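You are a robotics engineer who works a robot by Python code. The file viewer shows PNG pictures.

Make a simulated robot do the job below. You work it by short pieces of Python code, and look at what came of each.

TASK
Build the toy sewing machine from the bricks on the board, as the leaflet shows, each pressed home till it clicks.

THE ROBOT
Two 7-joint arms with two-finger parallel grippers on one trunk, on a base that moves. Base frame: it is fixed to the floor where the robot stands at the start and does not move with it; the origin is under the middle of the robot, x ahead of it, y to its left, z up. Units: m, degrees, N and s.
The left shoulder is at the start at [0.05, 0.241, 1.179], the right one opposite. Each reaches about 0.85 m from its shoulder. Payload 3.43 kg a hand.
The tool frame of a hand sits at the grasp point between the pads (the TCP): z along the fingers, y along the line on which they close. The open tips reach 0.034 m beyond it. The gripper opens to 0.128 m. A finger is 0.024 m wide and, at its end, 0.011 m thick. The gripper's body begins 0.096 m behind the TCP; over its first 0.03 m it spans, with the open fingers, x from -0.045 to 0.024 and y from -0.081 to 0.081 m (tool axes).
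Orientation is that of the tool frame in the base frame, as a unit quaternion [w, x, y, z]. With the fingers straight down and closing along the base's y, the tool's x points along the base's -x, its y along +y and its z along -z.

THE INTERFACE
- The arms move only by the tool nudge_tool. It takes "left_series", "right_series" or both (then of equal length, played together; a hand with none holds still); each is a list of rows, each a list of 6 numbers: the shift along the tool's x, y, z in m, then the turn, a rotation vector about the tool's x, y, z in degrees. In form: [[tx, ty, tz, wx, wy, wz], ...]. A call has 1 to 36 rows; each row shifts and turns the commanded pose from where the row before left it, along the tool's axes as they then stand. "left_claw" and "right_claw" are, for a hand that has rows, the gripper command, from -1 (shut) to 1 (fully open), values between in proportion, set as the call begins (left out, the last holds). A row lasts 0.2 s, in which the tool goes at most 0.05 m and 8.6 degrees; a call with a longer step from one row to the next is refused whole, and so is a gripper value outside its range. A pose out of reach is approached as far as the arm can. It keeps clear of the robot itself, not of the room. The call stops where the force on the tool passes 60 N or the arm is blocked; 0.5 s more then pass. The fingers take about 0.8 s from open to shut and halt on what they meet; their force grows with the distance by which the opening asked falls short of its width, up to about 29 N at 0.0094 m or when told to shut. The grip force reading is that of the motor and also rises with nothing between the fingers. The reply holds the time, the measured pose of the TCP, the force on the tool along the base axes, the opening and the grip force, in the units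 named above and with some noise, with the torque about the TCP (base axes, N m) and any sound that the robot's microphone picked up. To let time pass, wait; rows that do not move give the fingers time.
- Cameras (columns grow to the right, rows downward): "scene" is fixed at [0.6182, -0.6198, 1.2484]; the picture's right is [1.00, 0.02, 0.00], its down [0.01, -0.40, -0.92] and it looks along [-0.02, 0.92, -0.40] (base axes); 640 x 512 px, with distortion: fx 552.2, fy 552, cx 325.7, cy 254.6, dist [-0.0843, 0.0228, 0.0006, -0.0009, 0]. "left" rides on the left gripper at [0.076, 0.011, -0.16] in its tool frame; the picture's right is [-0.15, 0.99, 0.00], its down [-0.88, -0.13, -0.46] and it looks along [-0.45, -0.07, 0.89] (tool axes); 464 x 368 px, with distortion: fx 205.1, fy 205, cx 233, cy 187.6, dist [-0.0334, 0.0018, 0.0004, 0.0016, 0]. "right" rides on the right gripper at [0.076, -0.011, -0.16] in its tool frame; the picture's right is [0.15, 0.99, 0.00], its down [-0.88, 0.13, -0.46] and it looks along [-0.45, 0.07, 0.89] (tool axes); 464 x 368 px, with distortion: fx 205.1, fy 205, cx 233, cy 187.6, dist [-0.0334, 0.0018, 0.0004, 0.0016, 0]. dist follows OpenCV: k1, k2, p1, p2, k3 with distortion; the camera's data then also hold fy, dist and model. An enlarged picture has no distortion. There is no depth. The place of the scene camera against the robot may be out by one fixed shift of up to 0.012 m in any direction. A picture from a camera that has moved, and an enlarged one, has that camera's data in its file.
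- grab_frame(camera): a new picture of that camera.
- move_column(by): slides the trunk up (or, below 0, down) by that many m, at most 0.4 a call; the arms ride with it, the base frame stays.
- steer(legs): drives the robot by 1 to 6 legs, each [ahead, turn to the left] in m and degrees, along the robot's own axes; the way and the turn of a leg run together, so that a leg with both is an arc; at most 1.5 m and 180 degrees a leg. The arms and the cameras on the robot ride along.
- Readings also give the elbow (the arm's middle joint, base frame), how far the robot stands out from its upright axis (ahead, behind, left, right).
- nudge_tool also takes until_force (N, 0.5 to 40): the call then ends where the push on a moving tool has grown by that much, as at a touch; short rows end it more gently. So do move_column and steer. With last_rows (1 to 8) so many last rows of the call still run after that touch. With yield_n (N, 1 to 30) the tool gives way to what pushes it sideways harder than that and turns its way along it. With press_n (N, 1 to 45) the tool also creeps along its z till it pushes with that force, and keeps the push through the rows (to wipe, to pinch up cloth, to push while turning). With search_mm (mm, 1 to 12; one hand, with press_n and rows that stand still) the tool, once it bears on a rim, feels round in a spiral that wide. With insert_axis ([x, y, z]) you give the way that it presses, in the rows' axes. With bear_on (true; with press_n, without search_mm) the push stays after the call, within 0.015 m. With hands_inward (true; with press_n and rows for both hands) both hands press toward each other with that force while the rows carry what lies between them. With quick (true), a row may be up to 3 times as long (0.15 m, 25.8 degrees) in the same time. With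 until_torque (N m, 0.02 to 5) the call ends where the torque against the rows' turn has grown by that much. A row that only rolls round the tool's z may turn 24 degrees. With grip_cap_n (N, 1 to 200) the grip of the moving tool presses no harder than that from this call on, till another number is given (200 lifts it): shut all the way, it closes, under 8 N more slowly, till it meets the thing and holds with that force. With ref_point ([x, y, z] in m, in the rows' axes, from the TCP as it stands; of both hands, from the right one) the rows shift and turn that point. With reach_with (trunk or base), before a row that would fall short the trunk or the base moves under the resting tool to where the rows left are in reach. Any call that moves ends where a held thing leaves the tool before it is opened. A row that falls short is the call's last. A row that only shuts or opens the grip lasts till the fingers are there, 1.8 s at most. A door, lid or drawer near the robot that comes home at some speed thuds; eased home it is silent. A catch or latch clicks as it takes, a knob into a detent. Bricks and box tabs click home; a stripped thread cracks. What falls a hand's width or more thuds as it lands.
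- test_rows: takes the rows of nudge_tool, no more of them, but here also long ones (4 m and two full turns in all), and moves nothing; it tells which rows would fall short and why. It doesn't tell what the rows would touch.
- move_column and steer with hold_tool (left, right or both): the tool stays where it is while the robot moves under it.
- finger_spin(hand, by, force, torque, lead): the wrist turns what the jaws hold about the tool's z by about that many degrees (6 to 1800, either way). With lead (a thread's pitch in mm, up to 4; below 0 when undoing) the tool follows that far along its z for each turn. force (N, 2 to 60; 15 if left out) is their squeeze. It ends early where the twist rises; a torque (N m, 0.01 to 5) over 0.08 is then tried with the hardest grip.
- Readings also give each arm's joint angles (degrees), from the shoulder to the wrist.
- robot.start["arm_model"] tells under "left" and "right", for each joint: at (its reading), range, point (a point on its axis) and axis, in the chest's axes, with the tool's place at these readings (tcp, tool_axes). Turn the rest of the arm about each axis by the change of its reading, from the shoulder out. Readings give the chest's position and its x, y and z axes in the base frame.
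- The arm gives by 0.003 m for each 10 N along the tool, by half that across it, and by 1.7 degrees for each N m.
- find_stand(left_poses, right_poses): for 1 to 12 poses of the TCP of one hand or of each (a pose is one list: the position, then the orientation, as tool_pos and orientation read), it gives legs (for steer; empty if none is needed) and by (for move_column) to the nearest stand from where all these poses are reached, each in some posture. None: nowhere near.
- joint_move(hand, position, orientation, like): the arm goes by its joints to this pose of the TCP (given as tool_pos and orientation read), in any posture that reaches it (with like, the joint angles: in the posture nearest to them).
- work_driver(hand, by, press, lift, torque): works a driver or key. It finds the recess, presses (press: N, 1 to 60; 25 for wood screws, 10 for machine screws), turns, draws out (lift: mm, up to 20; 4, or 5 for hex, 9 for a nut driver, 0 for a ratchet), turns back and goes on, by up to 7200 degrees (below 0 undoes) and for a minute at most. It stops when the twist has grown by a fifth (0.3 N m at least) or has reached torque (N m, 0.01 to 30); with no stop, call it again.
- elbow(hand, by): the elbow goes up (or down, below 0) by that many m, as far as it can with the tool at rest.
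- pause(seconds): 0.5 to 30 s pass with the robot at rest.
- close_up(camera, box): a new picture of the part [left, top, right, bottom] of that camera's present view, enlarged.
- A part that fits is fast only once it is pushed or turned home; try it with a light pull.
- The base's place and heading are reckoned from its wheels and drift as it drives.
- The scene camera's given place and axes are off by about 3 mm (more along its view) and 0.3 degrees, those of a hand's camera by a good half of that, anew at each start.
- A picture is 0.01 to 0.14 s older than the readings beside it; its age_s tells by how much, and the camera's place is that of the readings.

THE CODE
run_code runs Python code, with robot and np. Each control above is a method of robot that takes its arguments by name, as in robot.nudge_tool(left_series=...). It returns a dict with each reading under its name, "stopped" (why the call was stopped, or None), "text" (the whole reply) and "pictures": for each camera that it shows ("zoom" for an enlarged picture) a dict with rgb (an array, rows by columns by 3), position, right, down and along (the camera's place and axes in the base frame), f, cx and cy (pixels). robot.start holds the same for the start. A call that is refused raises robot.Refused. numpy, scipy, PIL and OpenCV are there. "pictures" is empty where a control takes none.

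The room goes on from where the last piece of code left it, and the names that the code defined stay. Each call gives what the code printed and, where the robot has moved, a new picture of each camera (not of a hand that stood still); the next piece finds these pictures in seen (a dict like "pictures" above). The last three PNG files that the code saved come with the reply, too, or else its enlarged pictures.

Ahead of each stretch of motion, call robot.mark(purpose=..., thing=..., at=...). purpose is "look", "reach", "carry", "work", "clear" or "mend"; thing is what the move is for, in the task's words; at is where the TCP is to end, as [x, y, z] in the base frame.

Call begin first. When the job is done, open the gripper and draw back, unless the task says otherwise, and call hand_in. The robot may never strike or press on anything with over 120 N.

Request:
begin()

```text
The code runs in /workdir/runs/start0.
time_s: 0.0
left_tool_pos: [0.328, 0.2924, 1.0786]
left_orientation: [0.0, 0.001, 1.0, -0.001]
left_contact_force: [0.6, -0.5, -1.0]
left_ft_torque: [-0.01, -0.02, 0.0]
left_gripper_width: 0.1277
left_gripper_force: 0.1
left_joint angles: [-17.3, 120.1, 35.1, 125.6, -58.2, 84.8, -132.2]
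left_elbow: [0.1118, 0.5045, 1.3302]
right_tool_pos: [0.4864, -0.0393, 1.093]
right_orientation: [-0.001, 0.0, 1.0, 0.0]
right_contact_force: [0.0, 0.0, -0.2]
right_ft_torque: [0.0, 0.04, 0.0]
right_gripper_width: 0.1282
right_gripper_force: 0.0
right_joint angles: [106.2, 13.9, -85.8, 76.5, -76.3, 101.3, -115.4]
right_elbow: [0.3417, -0.2987, 1.2646]
trunk travel left (down, up): [-0.35, 0.051]
robot x, y, heading: [0.0007, 0.0, 0.0]
stands out: [0.532, 0.28, 0.577, 0.359]
chest position: [0.0002, 0.0005, 1.1786]
chest axes: [[1.0, 0.0, 0.0], [0.0, 1.0, 0.0], [0.0, 0.0, 1.0]]
at 0 s; pictures: scene, right, left
```

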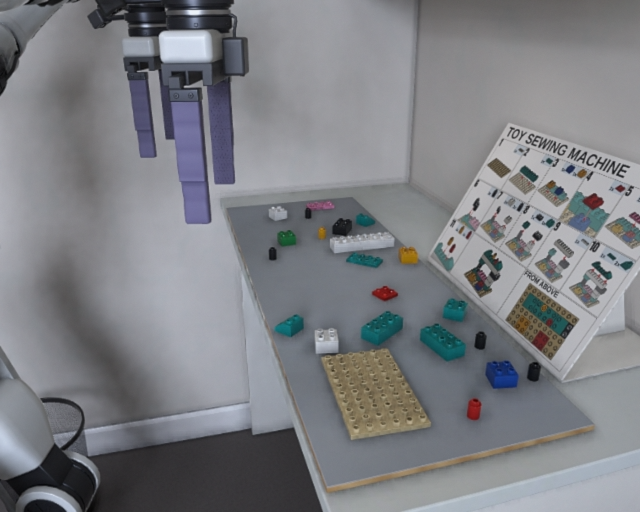

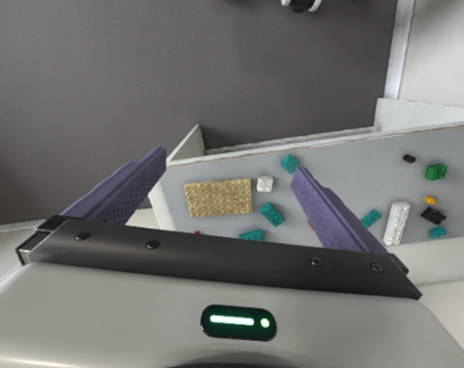

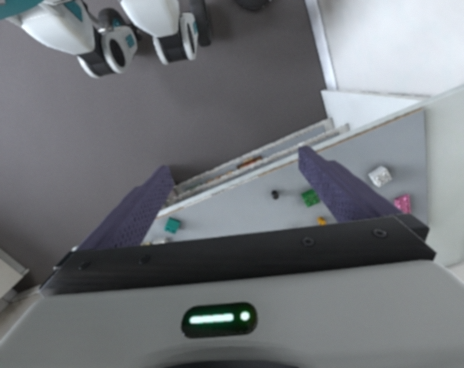

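```python
from PIL import Image
import cv2, json
print(robot.start.keys())
print(robot.start['arm_model'])
def save(p,name,scale=1):
    im=Image.fromarray(p['rgb'])
    if scale!=1: im=im.resize((int(im.width*scale),int(im.height*scale)),Image.LANCZOS)
    im.save(name)
r=robot.close_up(camera='scene',box=[420,110,640,390])
print(r['text'])
z=r['pictures']['zoom']; print(z['rgb'].shape,{k:v for k,v in z.items() if k!='rgb'})
save(z,'a.png')
r=robot.close_up(camera='scene',box=[250,280,560,460])
save(r['pictures']['zoom'],'b.png')
r=robot.close_up(camera='scene',box=[250,185,440,310])
save(r['pictures']['zoom'],'c.png')
```

```text
dict_keys(['stopped', 'text', 'time_s', 'left_tool_pos', 'left_orientation', 'left_contact_force', 'left_ft_torque', 'left_gripper_width', 'left_gripper_force', 'left_joint angles', 'left_elbow', 'right_tool_pos', 'right_orientation', 'right_contact_force', 'right_ft_torque', 'right_gripper_width', 'right_gripper_force', 'right_joint angles', 'right_elbow', 'trunk travel left (down, up)', 'robot x, y, heading', 'stands out', 'chest position', 'chest axes', 'pictures', 'arm_model'])
{'left': {'at': [-17.3, 120.09, 35.05, 125.58, -58.25, 84.79, -132.22], 'range': [[-66.0, 170.0], [-23.0, 147.0], [-147.0, 147.0], [2.0, 144.0], [-164.0, 164.0], [-115.0, 115.0], [-172.0, 172.0]], 'point': [[0.05, 0.1767, 0.0], [0.05, 0.2411, 0.0], [0.0639, 0.3216, 0.0445], [0.1148, 0.5036, 0.153], [0.1923, 0.4435, 0.1548], [0.3288, 0.293, 0.1363], [0.3287, 0.293, 0.0813]], 'axis': [[0.0, -1.0, 0.0], [0.9548, 0.0, -0.2973], [-0.1491, -0.8652, -0.4787], [0.3377, 0.4105, -0.847], [-0.6691, 0.7377, 0.0907], [0.7407, 0.6718, -0.0003], [0.0002, 0.0003, 1.0]], 'slides': [False, False, False, False, False, False, False], 'tcp': [0.3287, 0.293, -0.0997], 'tool_axes': [[-1.0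, 0.0001, 0.0002], [0.0001, 1.0, -0.0003], [-0.0002, -0.0003, -1.0]]}, 'right': {'at': [106.2, 13.89, -85.83, 76.53, -76.33, 101.31, -115.43], 'range': [[-66.0, 170.0], [-23.0, 147.0], [-147.0, 147.0], [2.0, 144.0], [-164.0, 164.0], [-115.0, 115.0], [-172.0, 172.0]], 'point': [[0.05, -0.1768, 0.0], [0.05, -0.2412, 0.0], [0.1367, -0.2635, 0.0252], [0.3432, -0.2962, 0.0867], [0.4008, -0.2204, 0.1101], [0.4867, -0.0397, 0.1501], [0.4866, -0.0397, 0.0951]], 'axis': [[0.0, -1.0, 0.0], [0.2789, 0.0, -0.9603], [0.9322, -0.2401, 0.2708], [-0.2949, -0.0706, 0.9529], [0.4211, 0.8856, 0.1959], [-0.9031, 0.4293, 0.0002], [-0.0002, -0.0001, -1.0]], 'slides': [False, False, False, False, False, False, False], 'tcp': [0.4866, -0.0397, -0.0859], 'tool_axes': [[-1.0, 0.0, 0.0002], [0.0, 1.0, -0.0001], [-0.0002, -0.0001, -1.0]]}}
1.77 times; it has an f, cx and cy of its own
(512, 640, 3) {'position': array([ 0.6182, -0.6198,  1.2484]), 'right': array([0.9998, 0.0185, 0.    ]), 'down': array([ 0.0074, -0.3981, -0.9173]), 'along': array([-0.017 ,  0.9172, -0.3981]), 'f': 976.8, 'cx': 38.1, 'cy': 264.7, 'age_s': 0.088}
at 0 s; pictures: a.png, b.png, c.png
```

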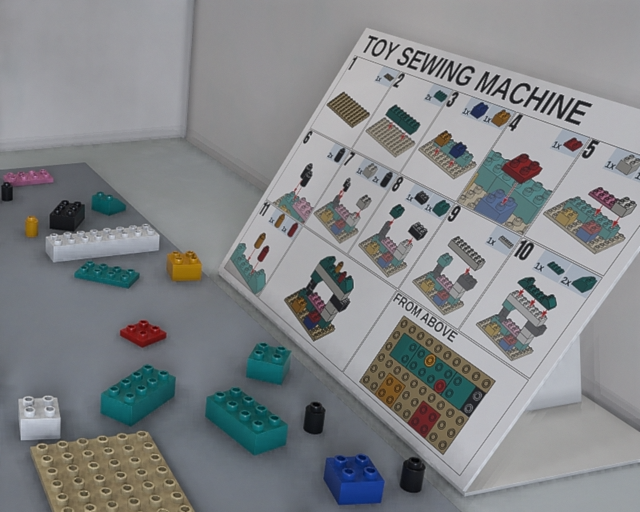

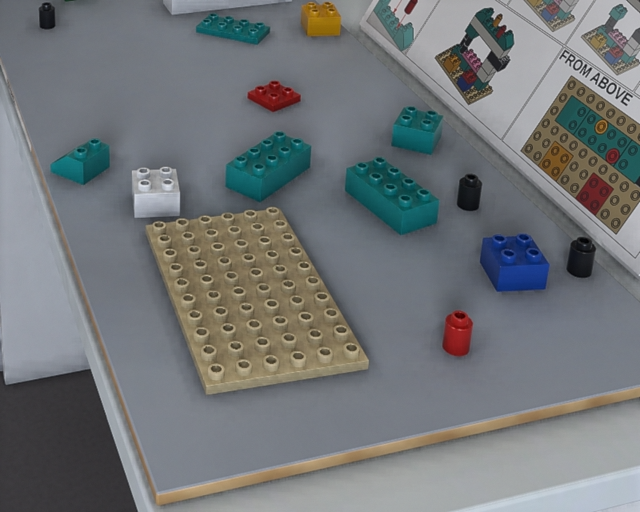

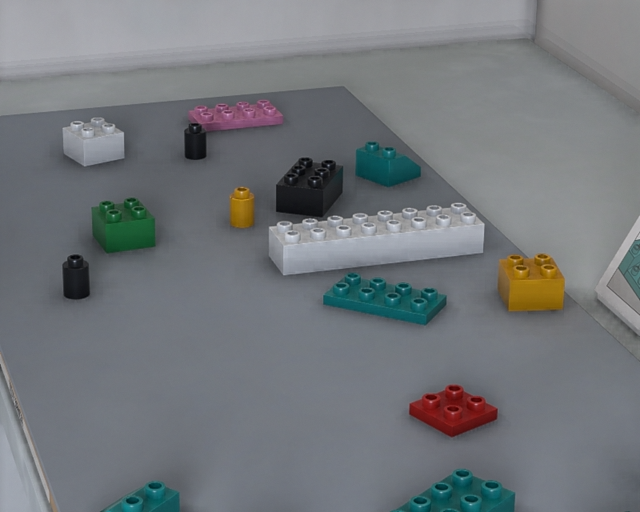

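```python
def zoom(box,cam='scene'):
    r=robot.close_up(camera=cam,box=[int(b) for b in box]); return r['pictures']['zoom']
def ray(p,u,v):
    d=p['along']+p['right']*(u-p['cx'])/p['f']+p['down']*(v-p['cy'])/p['f']
    return d/np.linalg.norm(d)
def proj(p,X):
    X=np.asarray(X,float)-p['position']
    z=X@p['along']
    return np.stack([p['cx']+p['f']*(X@p['right'])/z,p['cy']+p['f']*(X@p['down'])/z],-1)
print({k:v for k,v in robot.start['pictures']['scene'].items() if k!='rgb'})
print({k:v for k,v in robot.start['pictures']['left'].items() if k!='rgb'})
Z0=z
tiles=[]
for y in [115,185,255,315]:
    for x in [420,480,534]:
        tiles.append(zoom([x,y,x+106,y+85]))
print([t['f'] for t in tiles])
save(tiles[1],'a.png');save(tiles[2],'b.png');save(tiles[4],'c.png')
```

```text
{'position': array([ 0.6182, -0.6198,  1.2484]), 'right': array([0.9998, 0.0185, 0.    ]), 'down': array([ 0.0074, -0.3981, -0.9173]), 'along': array([-0.017 ,  0.9172, -0.3981]), 'f': 552.2, 'cx': 325.7, 'cy': 254.6, 'fy': 552.0, 'dist': array([-0.0843,  0.0228,  0.0006, -0.0009,  0.    ]), 'model': 'radial', 'age_s': 0.088}
{'position': array([0.254 , 0.3037, 1.24  ]), 'right': array([ 1.460e-01,  9.893e-01, -8.000e-04]), 'down': array([ 0.8804, -0.1296,  0.456 ]), 'along': array([ 0.4511, -0.0673, -0.8899]), 'f': 205.1, 'cx': 233.0, 'cy': 187.6, 'fy': 205.0, 'dist': array([-0.0334,  0.0018,  0.0004,  0.0016,  0.    ]), 'model': 'radial', 'age_s': 0.097}
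[3236.2, 3171.9, 3105.5, 3259.0, 3198.8, 3136.0, 3256.4, 3196.3, 3133.6, 3236.2, 3174.3, 3107.8]
at 0 s; pictures: a.png, b.png, c.png
```

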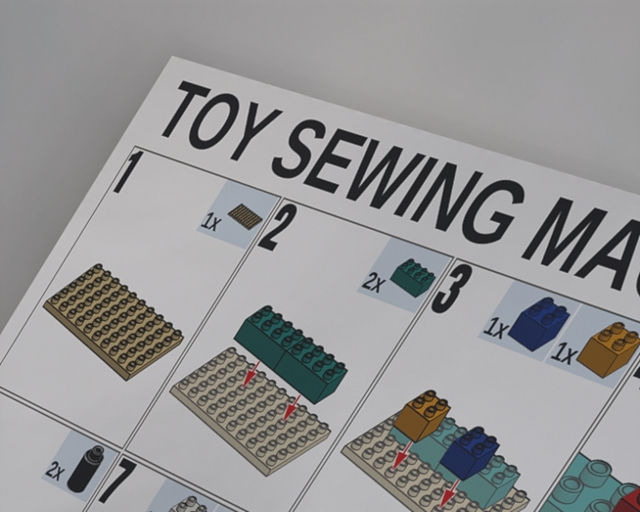

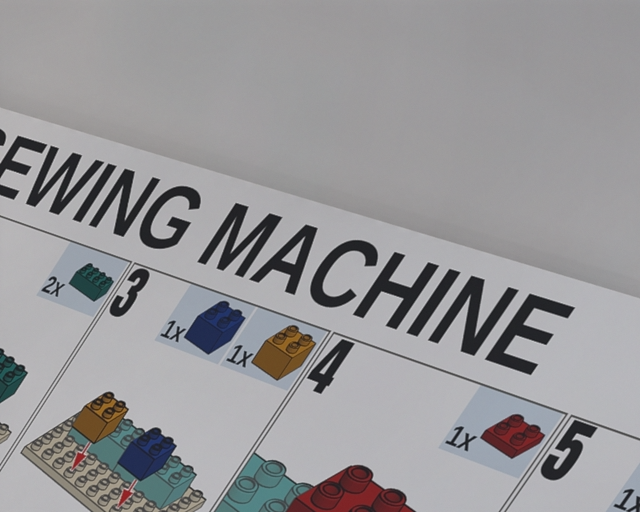

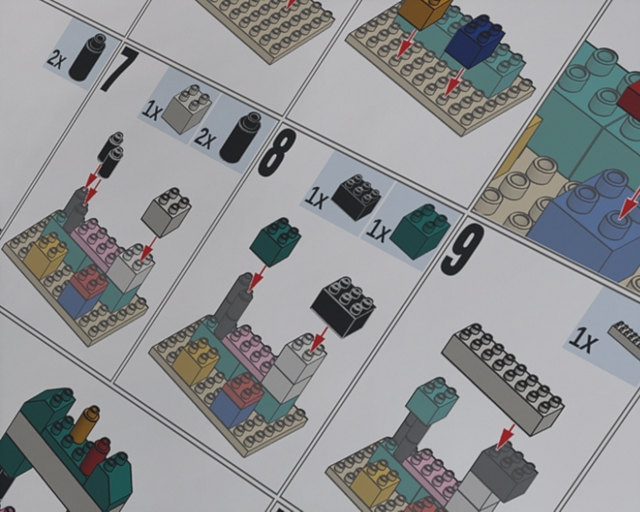

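```python
def line(a,b): return np.cross([*a,1],[*b,1])
TL,BL,BR=(365,28),(218,273),(464,496)
TR=np.cross(line(TL,(640,112)),line(BR,(640,258))); TR=TR[:2]/TR[2]; print(TR)
W,H=3000,2100
Hm=cv2.getPerspectiveTransform(np.float32([[0,0],[W,0],[W,H],[0,H]]),np.float32([TL,TR,BR,BL]))
def K(p): return np.array([[p['f'],0,p['cx']],[0,p['f'],p['cy']],[0,0,1]])
def Rm(p): return np.array([p['right'],p['down'],p['along']])
tiles=[]
for y in [115,160,205,250,295,320]:
    for x in [420,455,495,535]:
        tiles.append(zoom([x,y,x+104,y+83]))
acc=np.zeros((H,W,3));wt=np.zeros((H,W))
for t in tiles:
    M=K(t)@Rm(t)@Rm(Z0).T@np.linalg.inv(K(Z0))@Hm
    im=cv2.warpPerspective(t['rgb'],M,(W,H),flags=cv2.INTER_CUBIC|cv2.WARP_INVERSE_MAP)
    m=np.zeros(t['rgb'].shape[:2],np.float32); m[4:-4,4:-4]=1
    m=cv2.warpPerspective(m,M,(W,H),flags=cv2.INTER_NEAREST|cv2.WARP_INVERSE_MAP)
    acc+=im*m[...,None]; wt+=m
mos=(acc/np.maximum(wt,1e-6)[...,None]).clip(0,255).astype(np.uint8)
Image.fromarray(mos).resize((1500,1050),Image.LANCZOS).save('a.png')
```

```text
[728.07238826 138.90211132]
at 0 s; pictures: a.png
```

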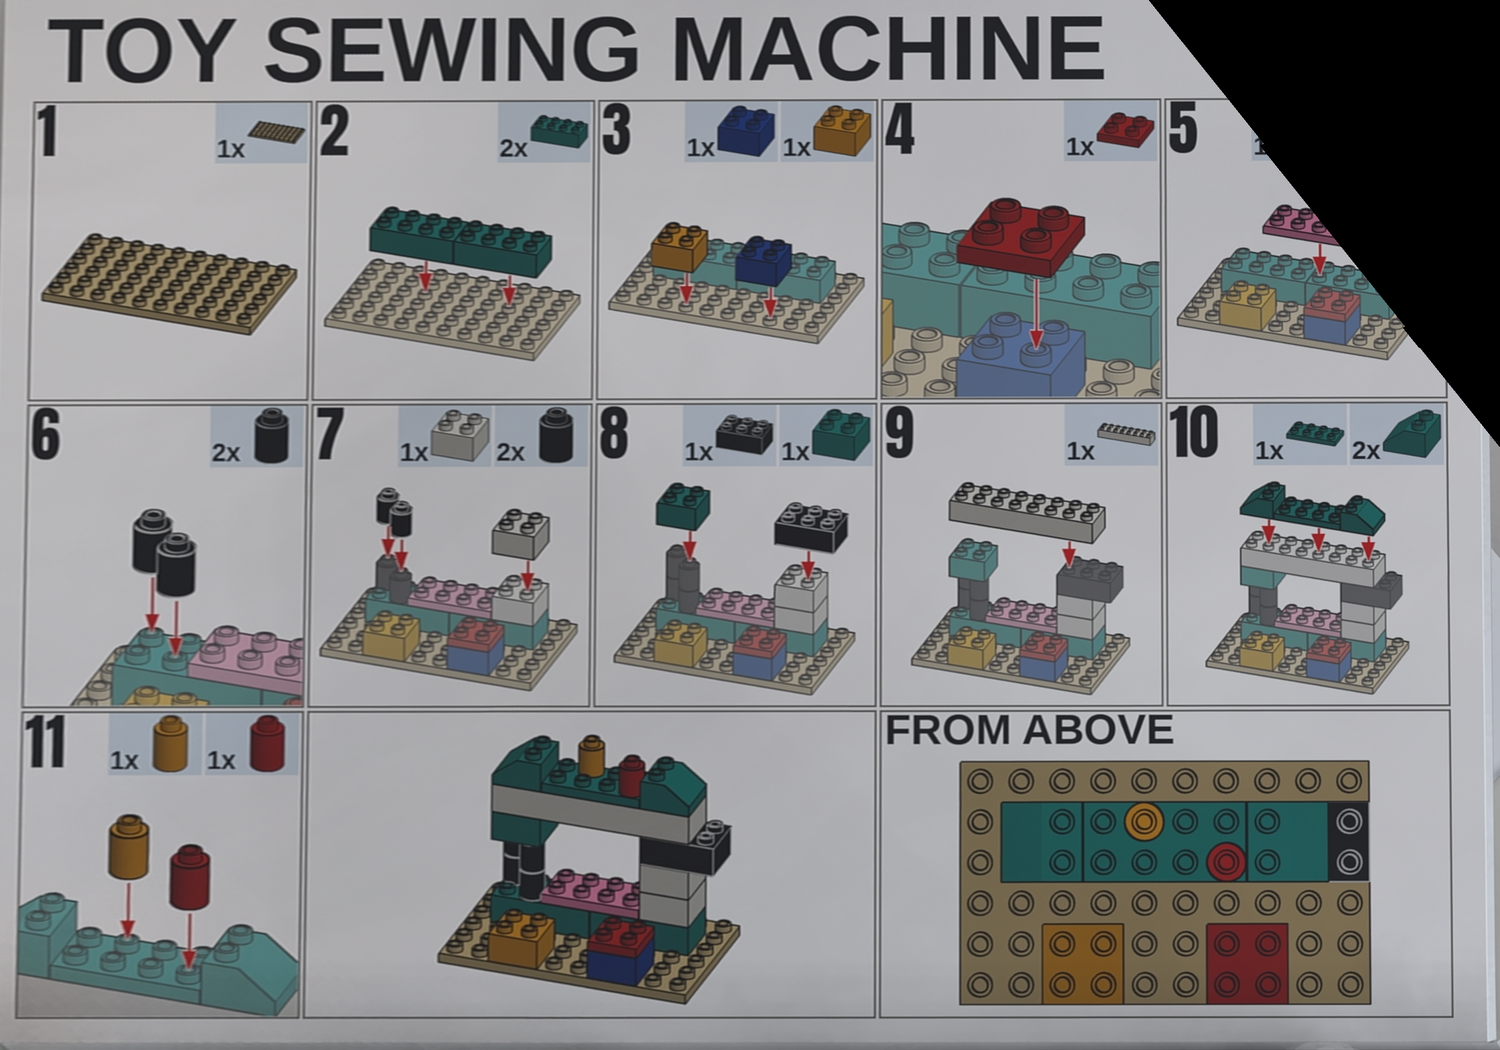

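```python
Image.fromarray(mos[800:1420,30:1760]).save('a.png')
Image.fromarray(mos[1420:2050,780:1560]).resize((1560,1260),Image.LANCZOS).save('b.png')
Image.fromarray(np.concatenate([mos[190:810,1750:2920],mos[800:1420,1750:2920]],0)).save('c.png')
```

```text
at 0 s; pictures: a.png, b.png, c.png
```

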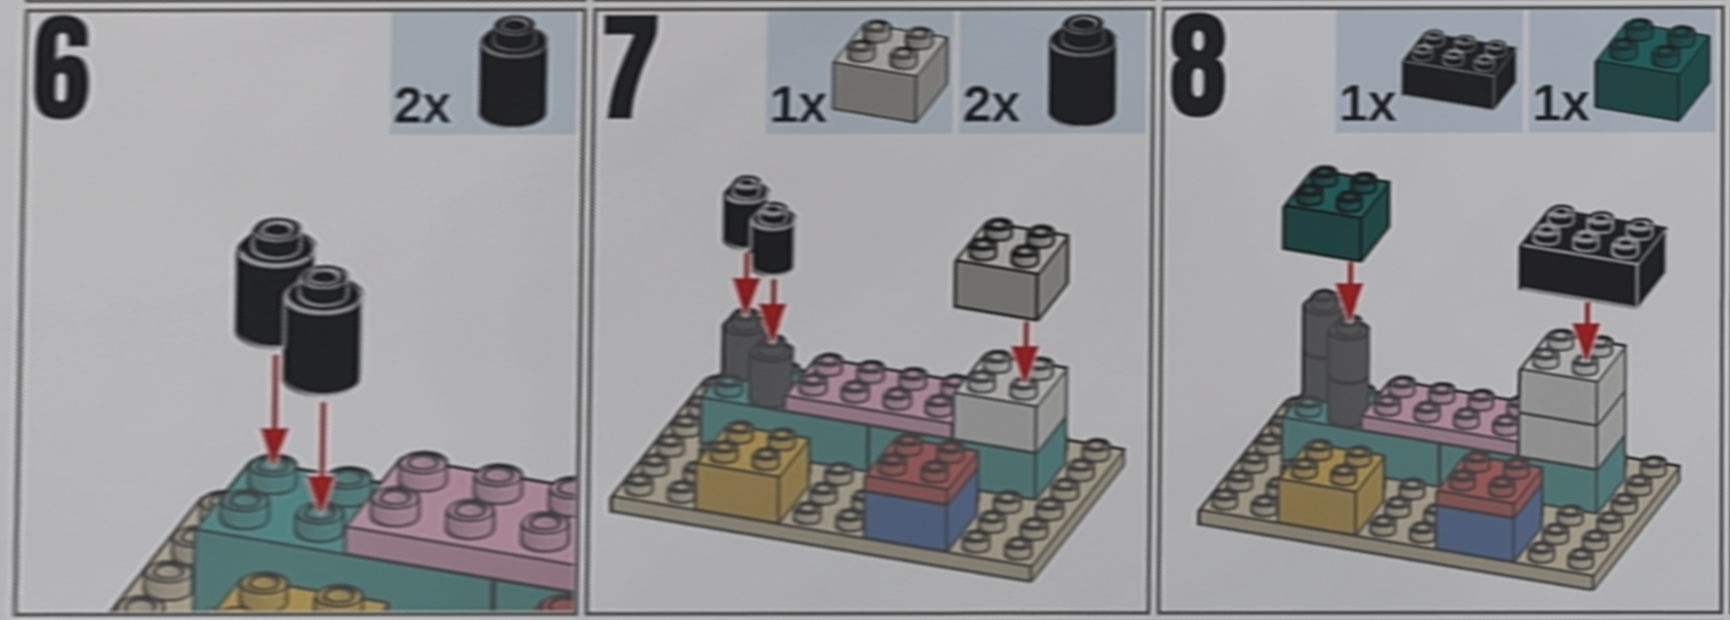

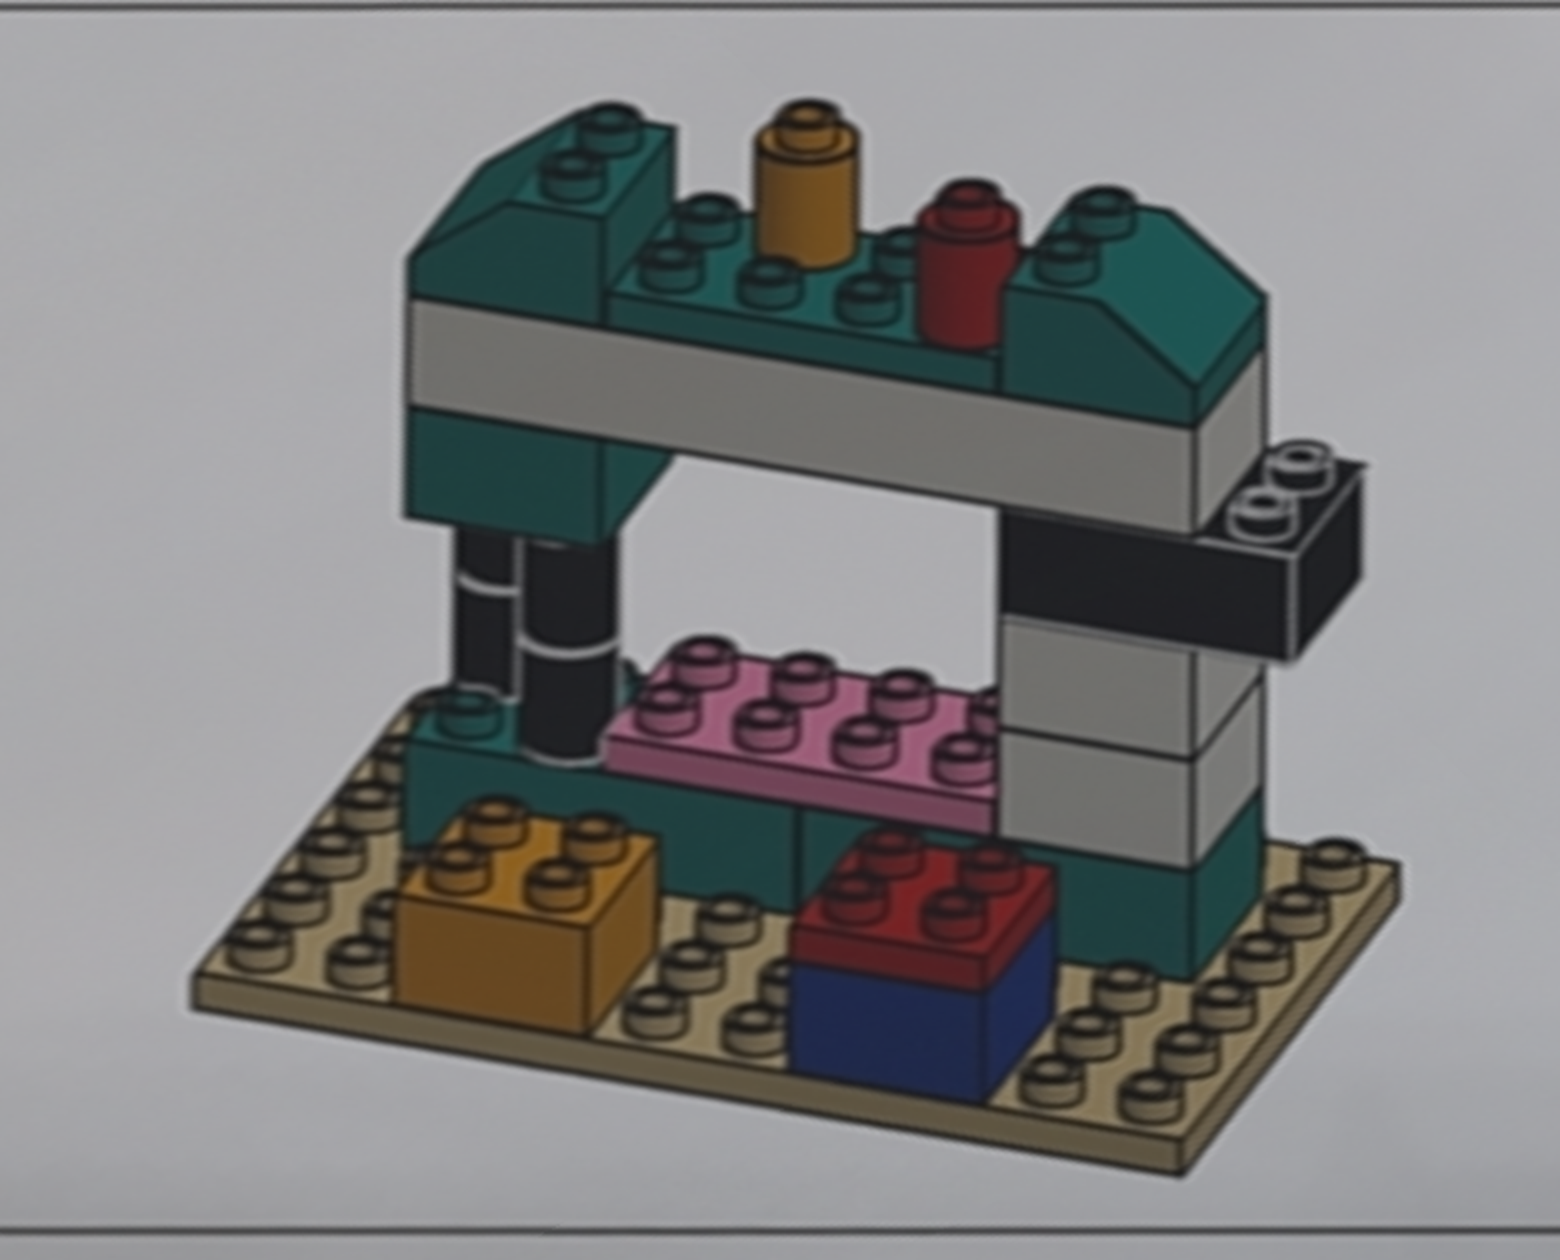

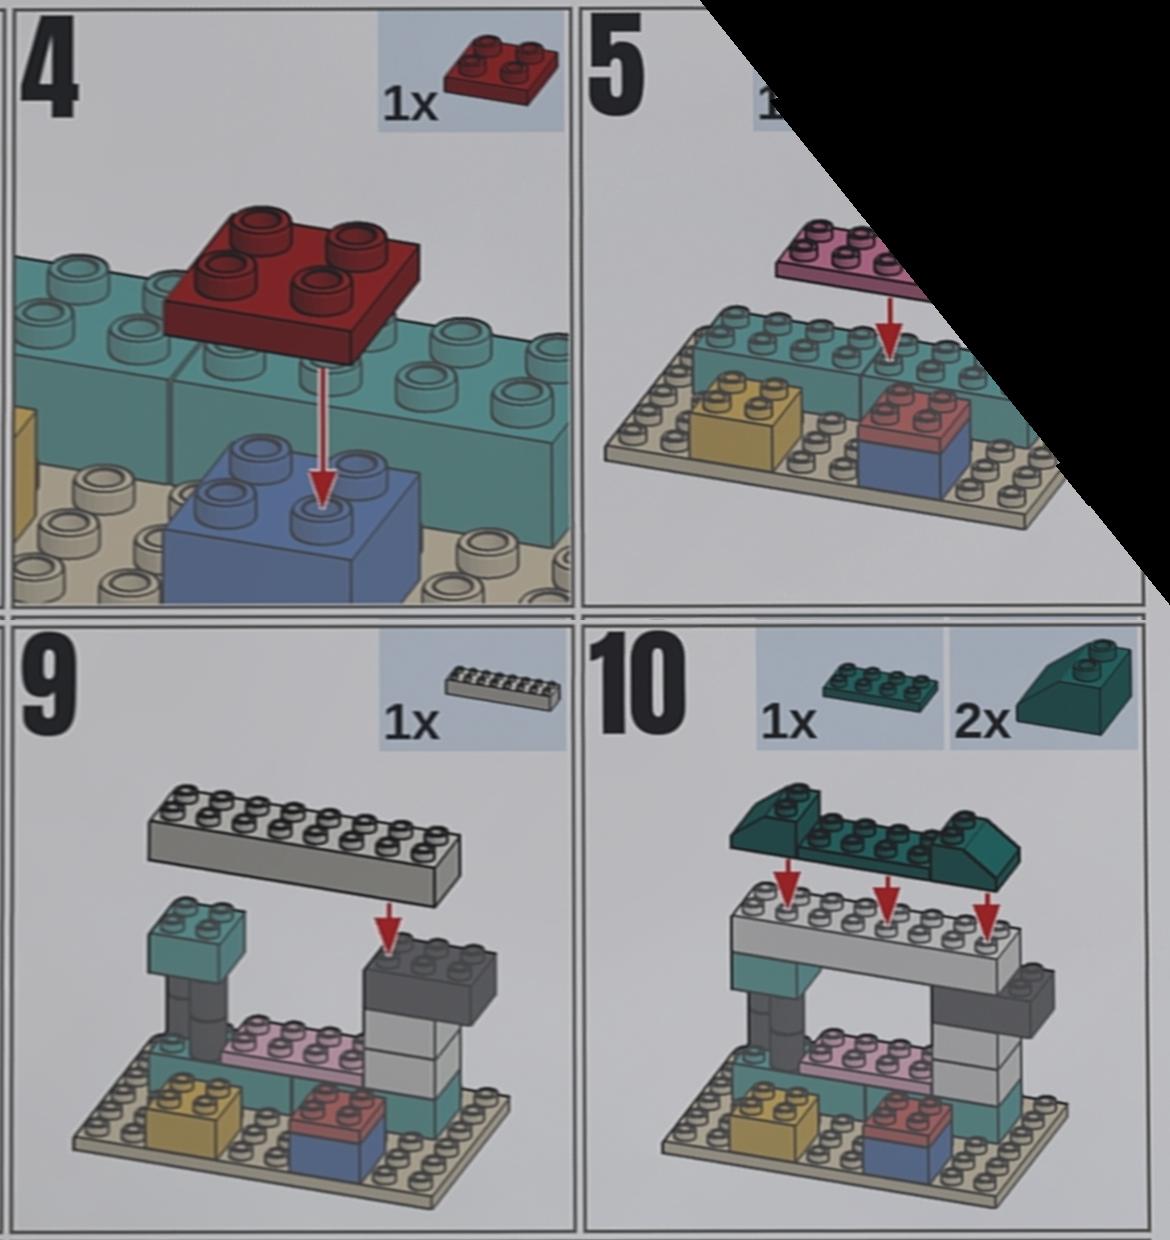

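```python
zr=zoom([170,140,330,260],'right'); save(zr,'a.png',1.5)
zs=zoom([315,335,445,445]); save(zs,'b.png',1.5)
zr2=zoom([340,140,464,255],'right'); save(zr2,'c.png',1.5)
for p in (zr,zs,zr2): print(p['rgb'].shape,{k:v for k,v in p.items() if k!='rgb'})
```

```text
(374, 464, 3) {'position': array([ 0.4094, -0.0504,  1.2531]), 'right': array([-1.468e-01,  9.891e-01,  7.000e-04]), 'down': array([0.8803, 0.1303, 0.4561]), 'along': array([ 0.451 ,  0.0676, -0.8899]), 'f': 589.4, 'cx': 182.5, 'cy': 150.6, 'age_s': 0.078}
(512, 640, 3) {'position': array([ 0.6182, -0.6198,  1.2484]), 'right': array([0.9998, 0.0185, 0.    ]), 'down': array([ 0.0074, -0.3981, -0.9173]), 'along': array([-0.017 ,  0.9172, -0.3981]), 'f': 2512.6, 'cx': 68.9, 'cy': -366.6, 'age_s': 0.088}
(374, 464, 3) {'position': array([ 0.4094, -0.0504,  1.2531]), 'right': array([-1.468e-01,  9.891e-01,  7.000e-04]), 'down': array([0.8803, 0.1303, 0.4561]), 'along': array([ 0.451 ,  0.0676, -0.8899]), 'f': 638.6, 'cx': -310.3, 'cy': 154.9, 'age_s': 0.078}
at 0 s; pictures: a.png, b.png, c.png
```

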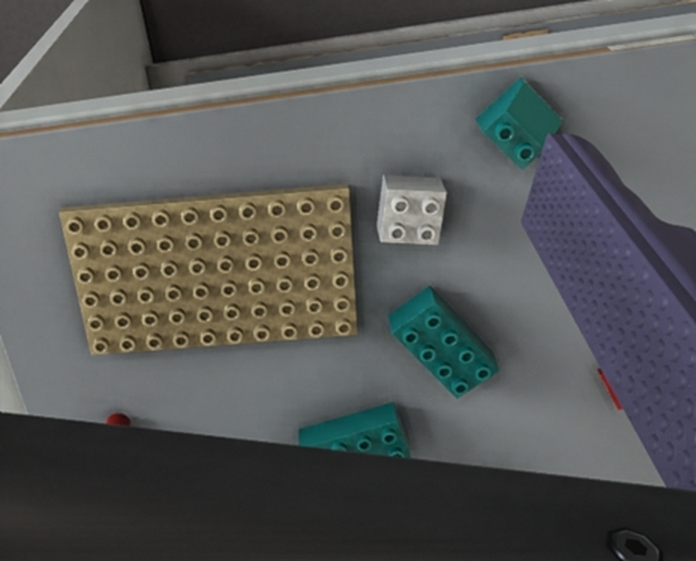

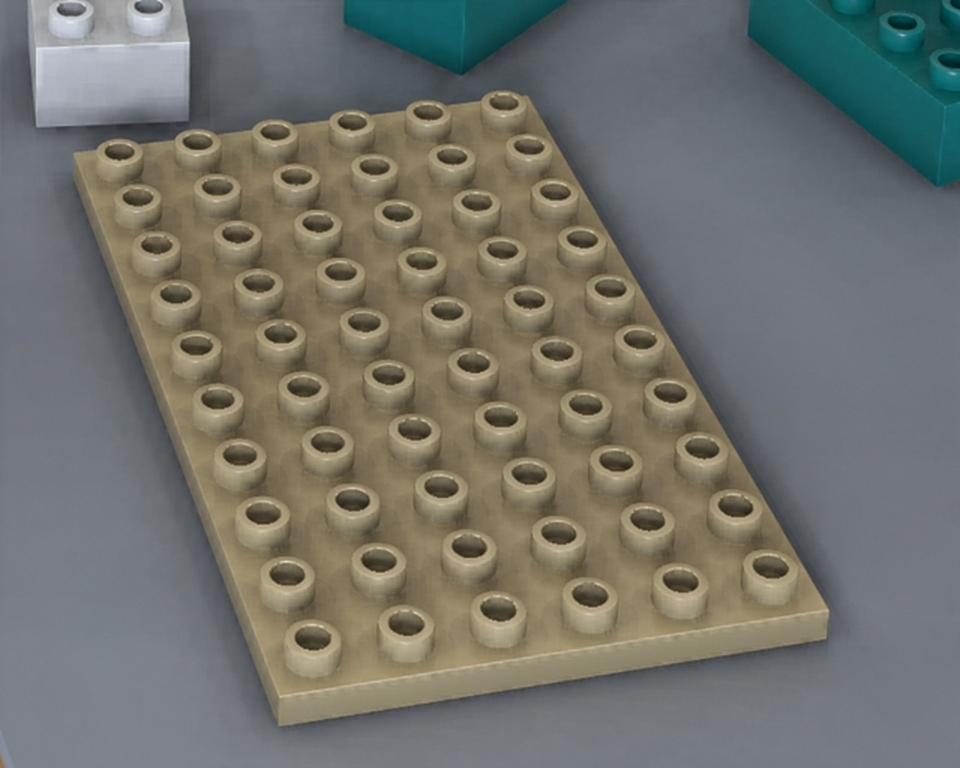

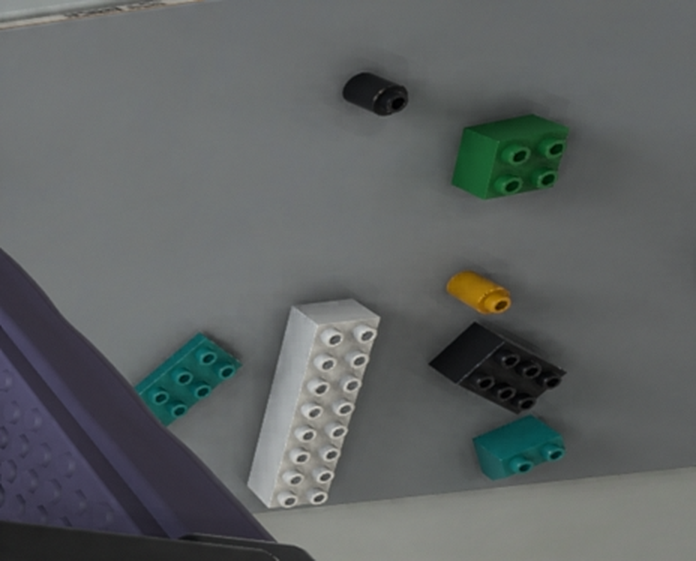

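```python
def tri(rays):
    A=np.zeros((3,3));b=np.zeros(3)
    for o,d in rays:
        M=np.eye(3)-np.outer(d,d);A+=M;b+=M@o
    X=np.linalg.solve(A,b)
    return X,[np.linalg.norm(np.cross(X-o,d)) for o,d in rays]
def un(uv,s): return ((uv[0]+.5)/s-.5,(uv[1]+.5)/s-.5)
S=[(312,636),(771,564),(119,151),(504,102)];Rr=[(74,226),(99,346),(336,205),(342,328)]
P=[]
for s,r_ in zip(S,Rr):
    X,e=tri([(zs['position'],ray(zs,*un(s,1.5))),(zr['position'],ray(zr,*un(r_,1.5)))]);print(X.round(4),np.round(e,4));P.append(X)
P=np.array(P)
print(np.linalg.norm(P[0]-P[1])/5,np.linalg.norm(P[0]-P[2])/9,np.linalg.norm(P[2]-P[3])/5,np.linalg.norm(P[1]-P[3])/9)
print(np.degrees(np.arctan2(*(P[1]-P[0])[[1,0]])),np.degrees(np.arctan2(*(P[2]-P[0])[[1,0]])))
```

```text
[ 0.6438 -0.1263  0.8213] [0.0004 0.0004]
[ 0.7216 -0.108   0.8218] [0. 0.]
[0.6099 0.0135 0.8216] [0.0005 0.0005]
[0.6876 0.0312 0.8223] [0.0002 0.0002]
0.01598573850638097 0.0159823863654251 0.015931036375268413 0.015913812383035936
13.23751886487364 103.62132378388468
at 0 s; pictures: none, as the robot has not moved
```

```python
z1=zoom([305,305,411,390]); save(z1,'a.png',2)
z2=zoom([110,60,270,240]); save(z2,'b.png',1.5)
z3=zoom([455,325,561,425]); save(z3,'c.png',2)
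for p in (z1,z2,z3): print(p['f'],p['cx'],p['cy'])
```

```text
3291.3 125.7 -300.7
1531.8 702.9 552.5
2731.4 -597.9 -350.6
at 0 s; pictures: a.png, b.png, c.png
```

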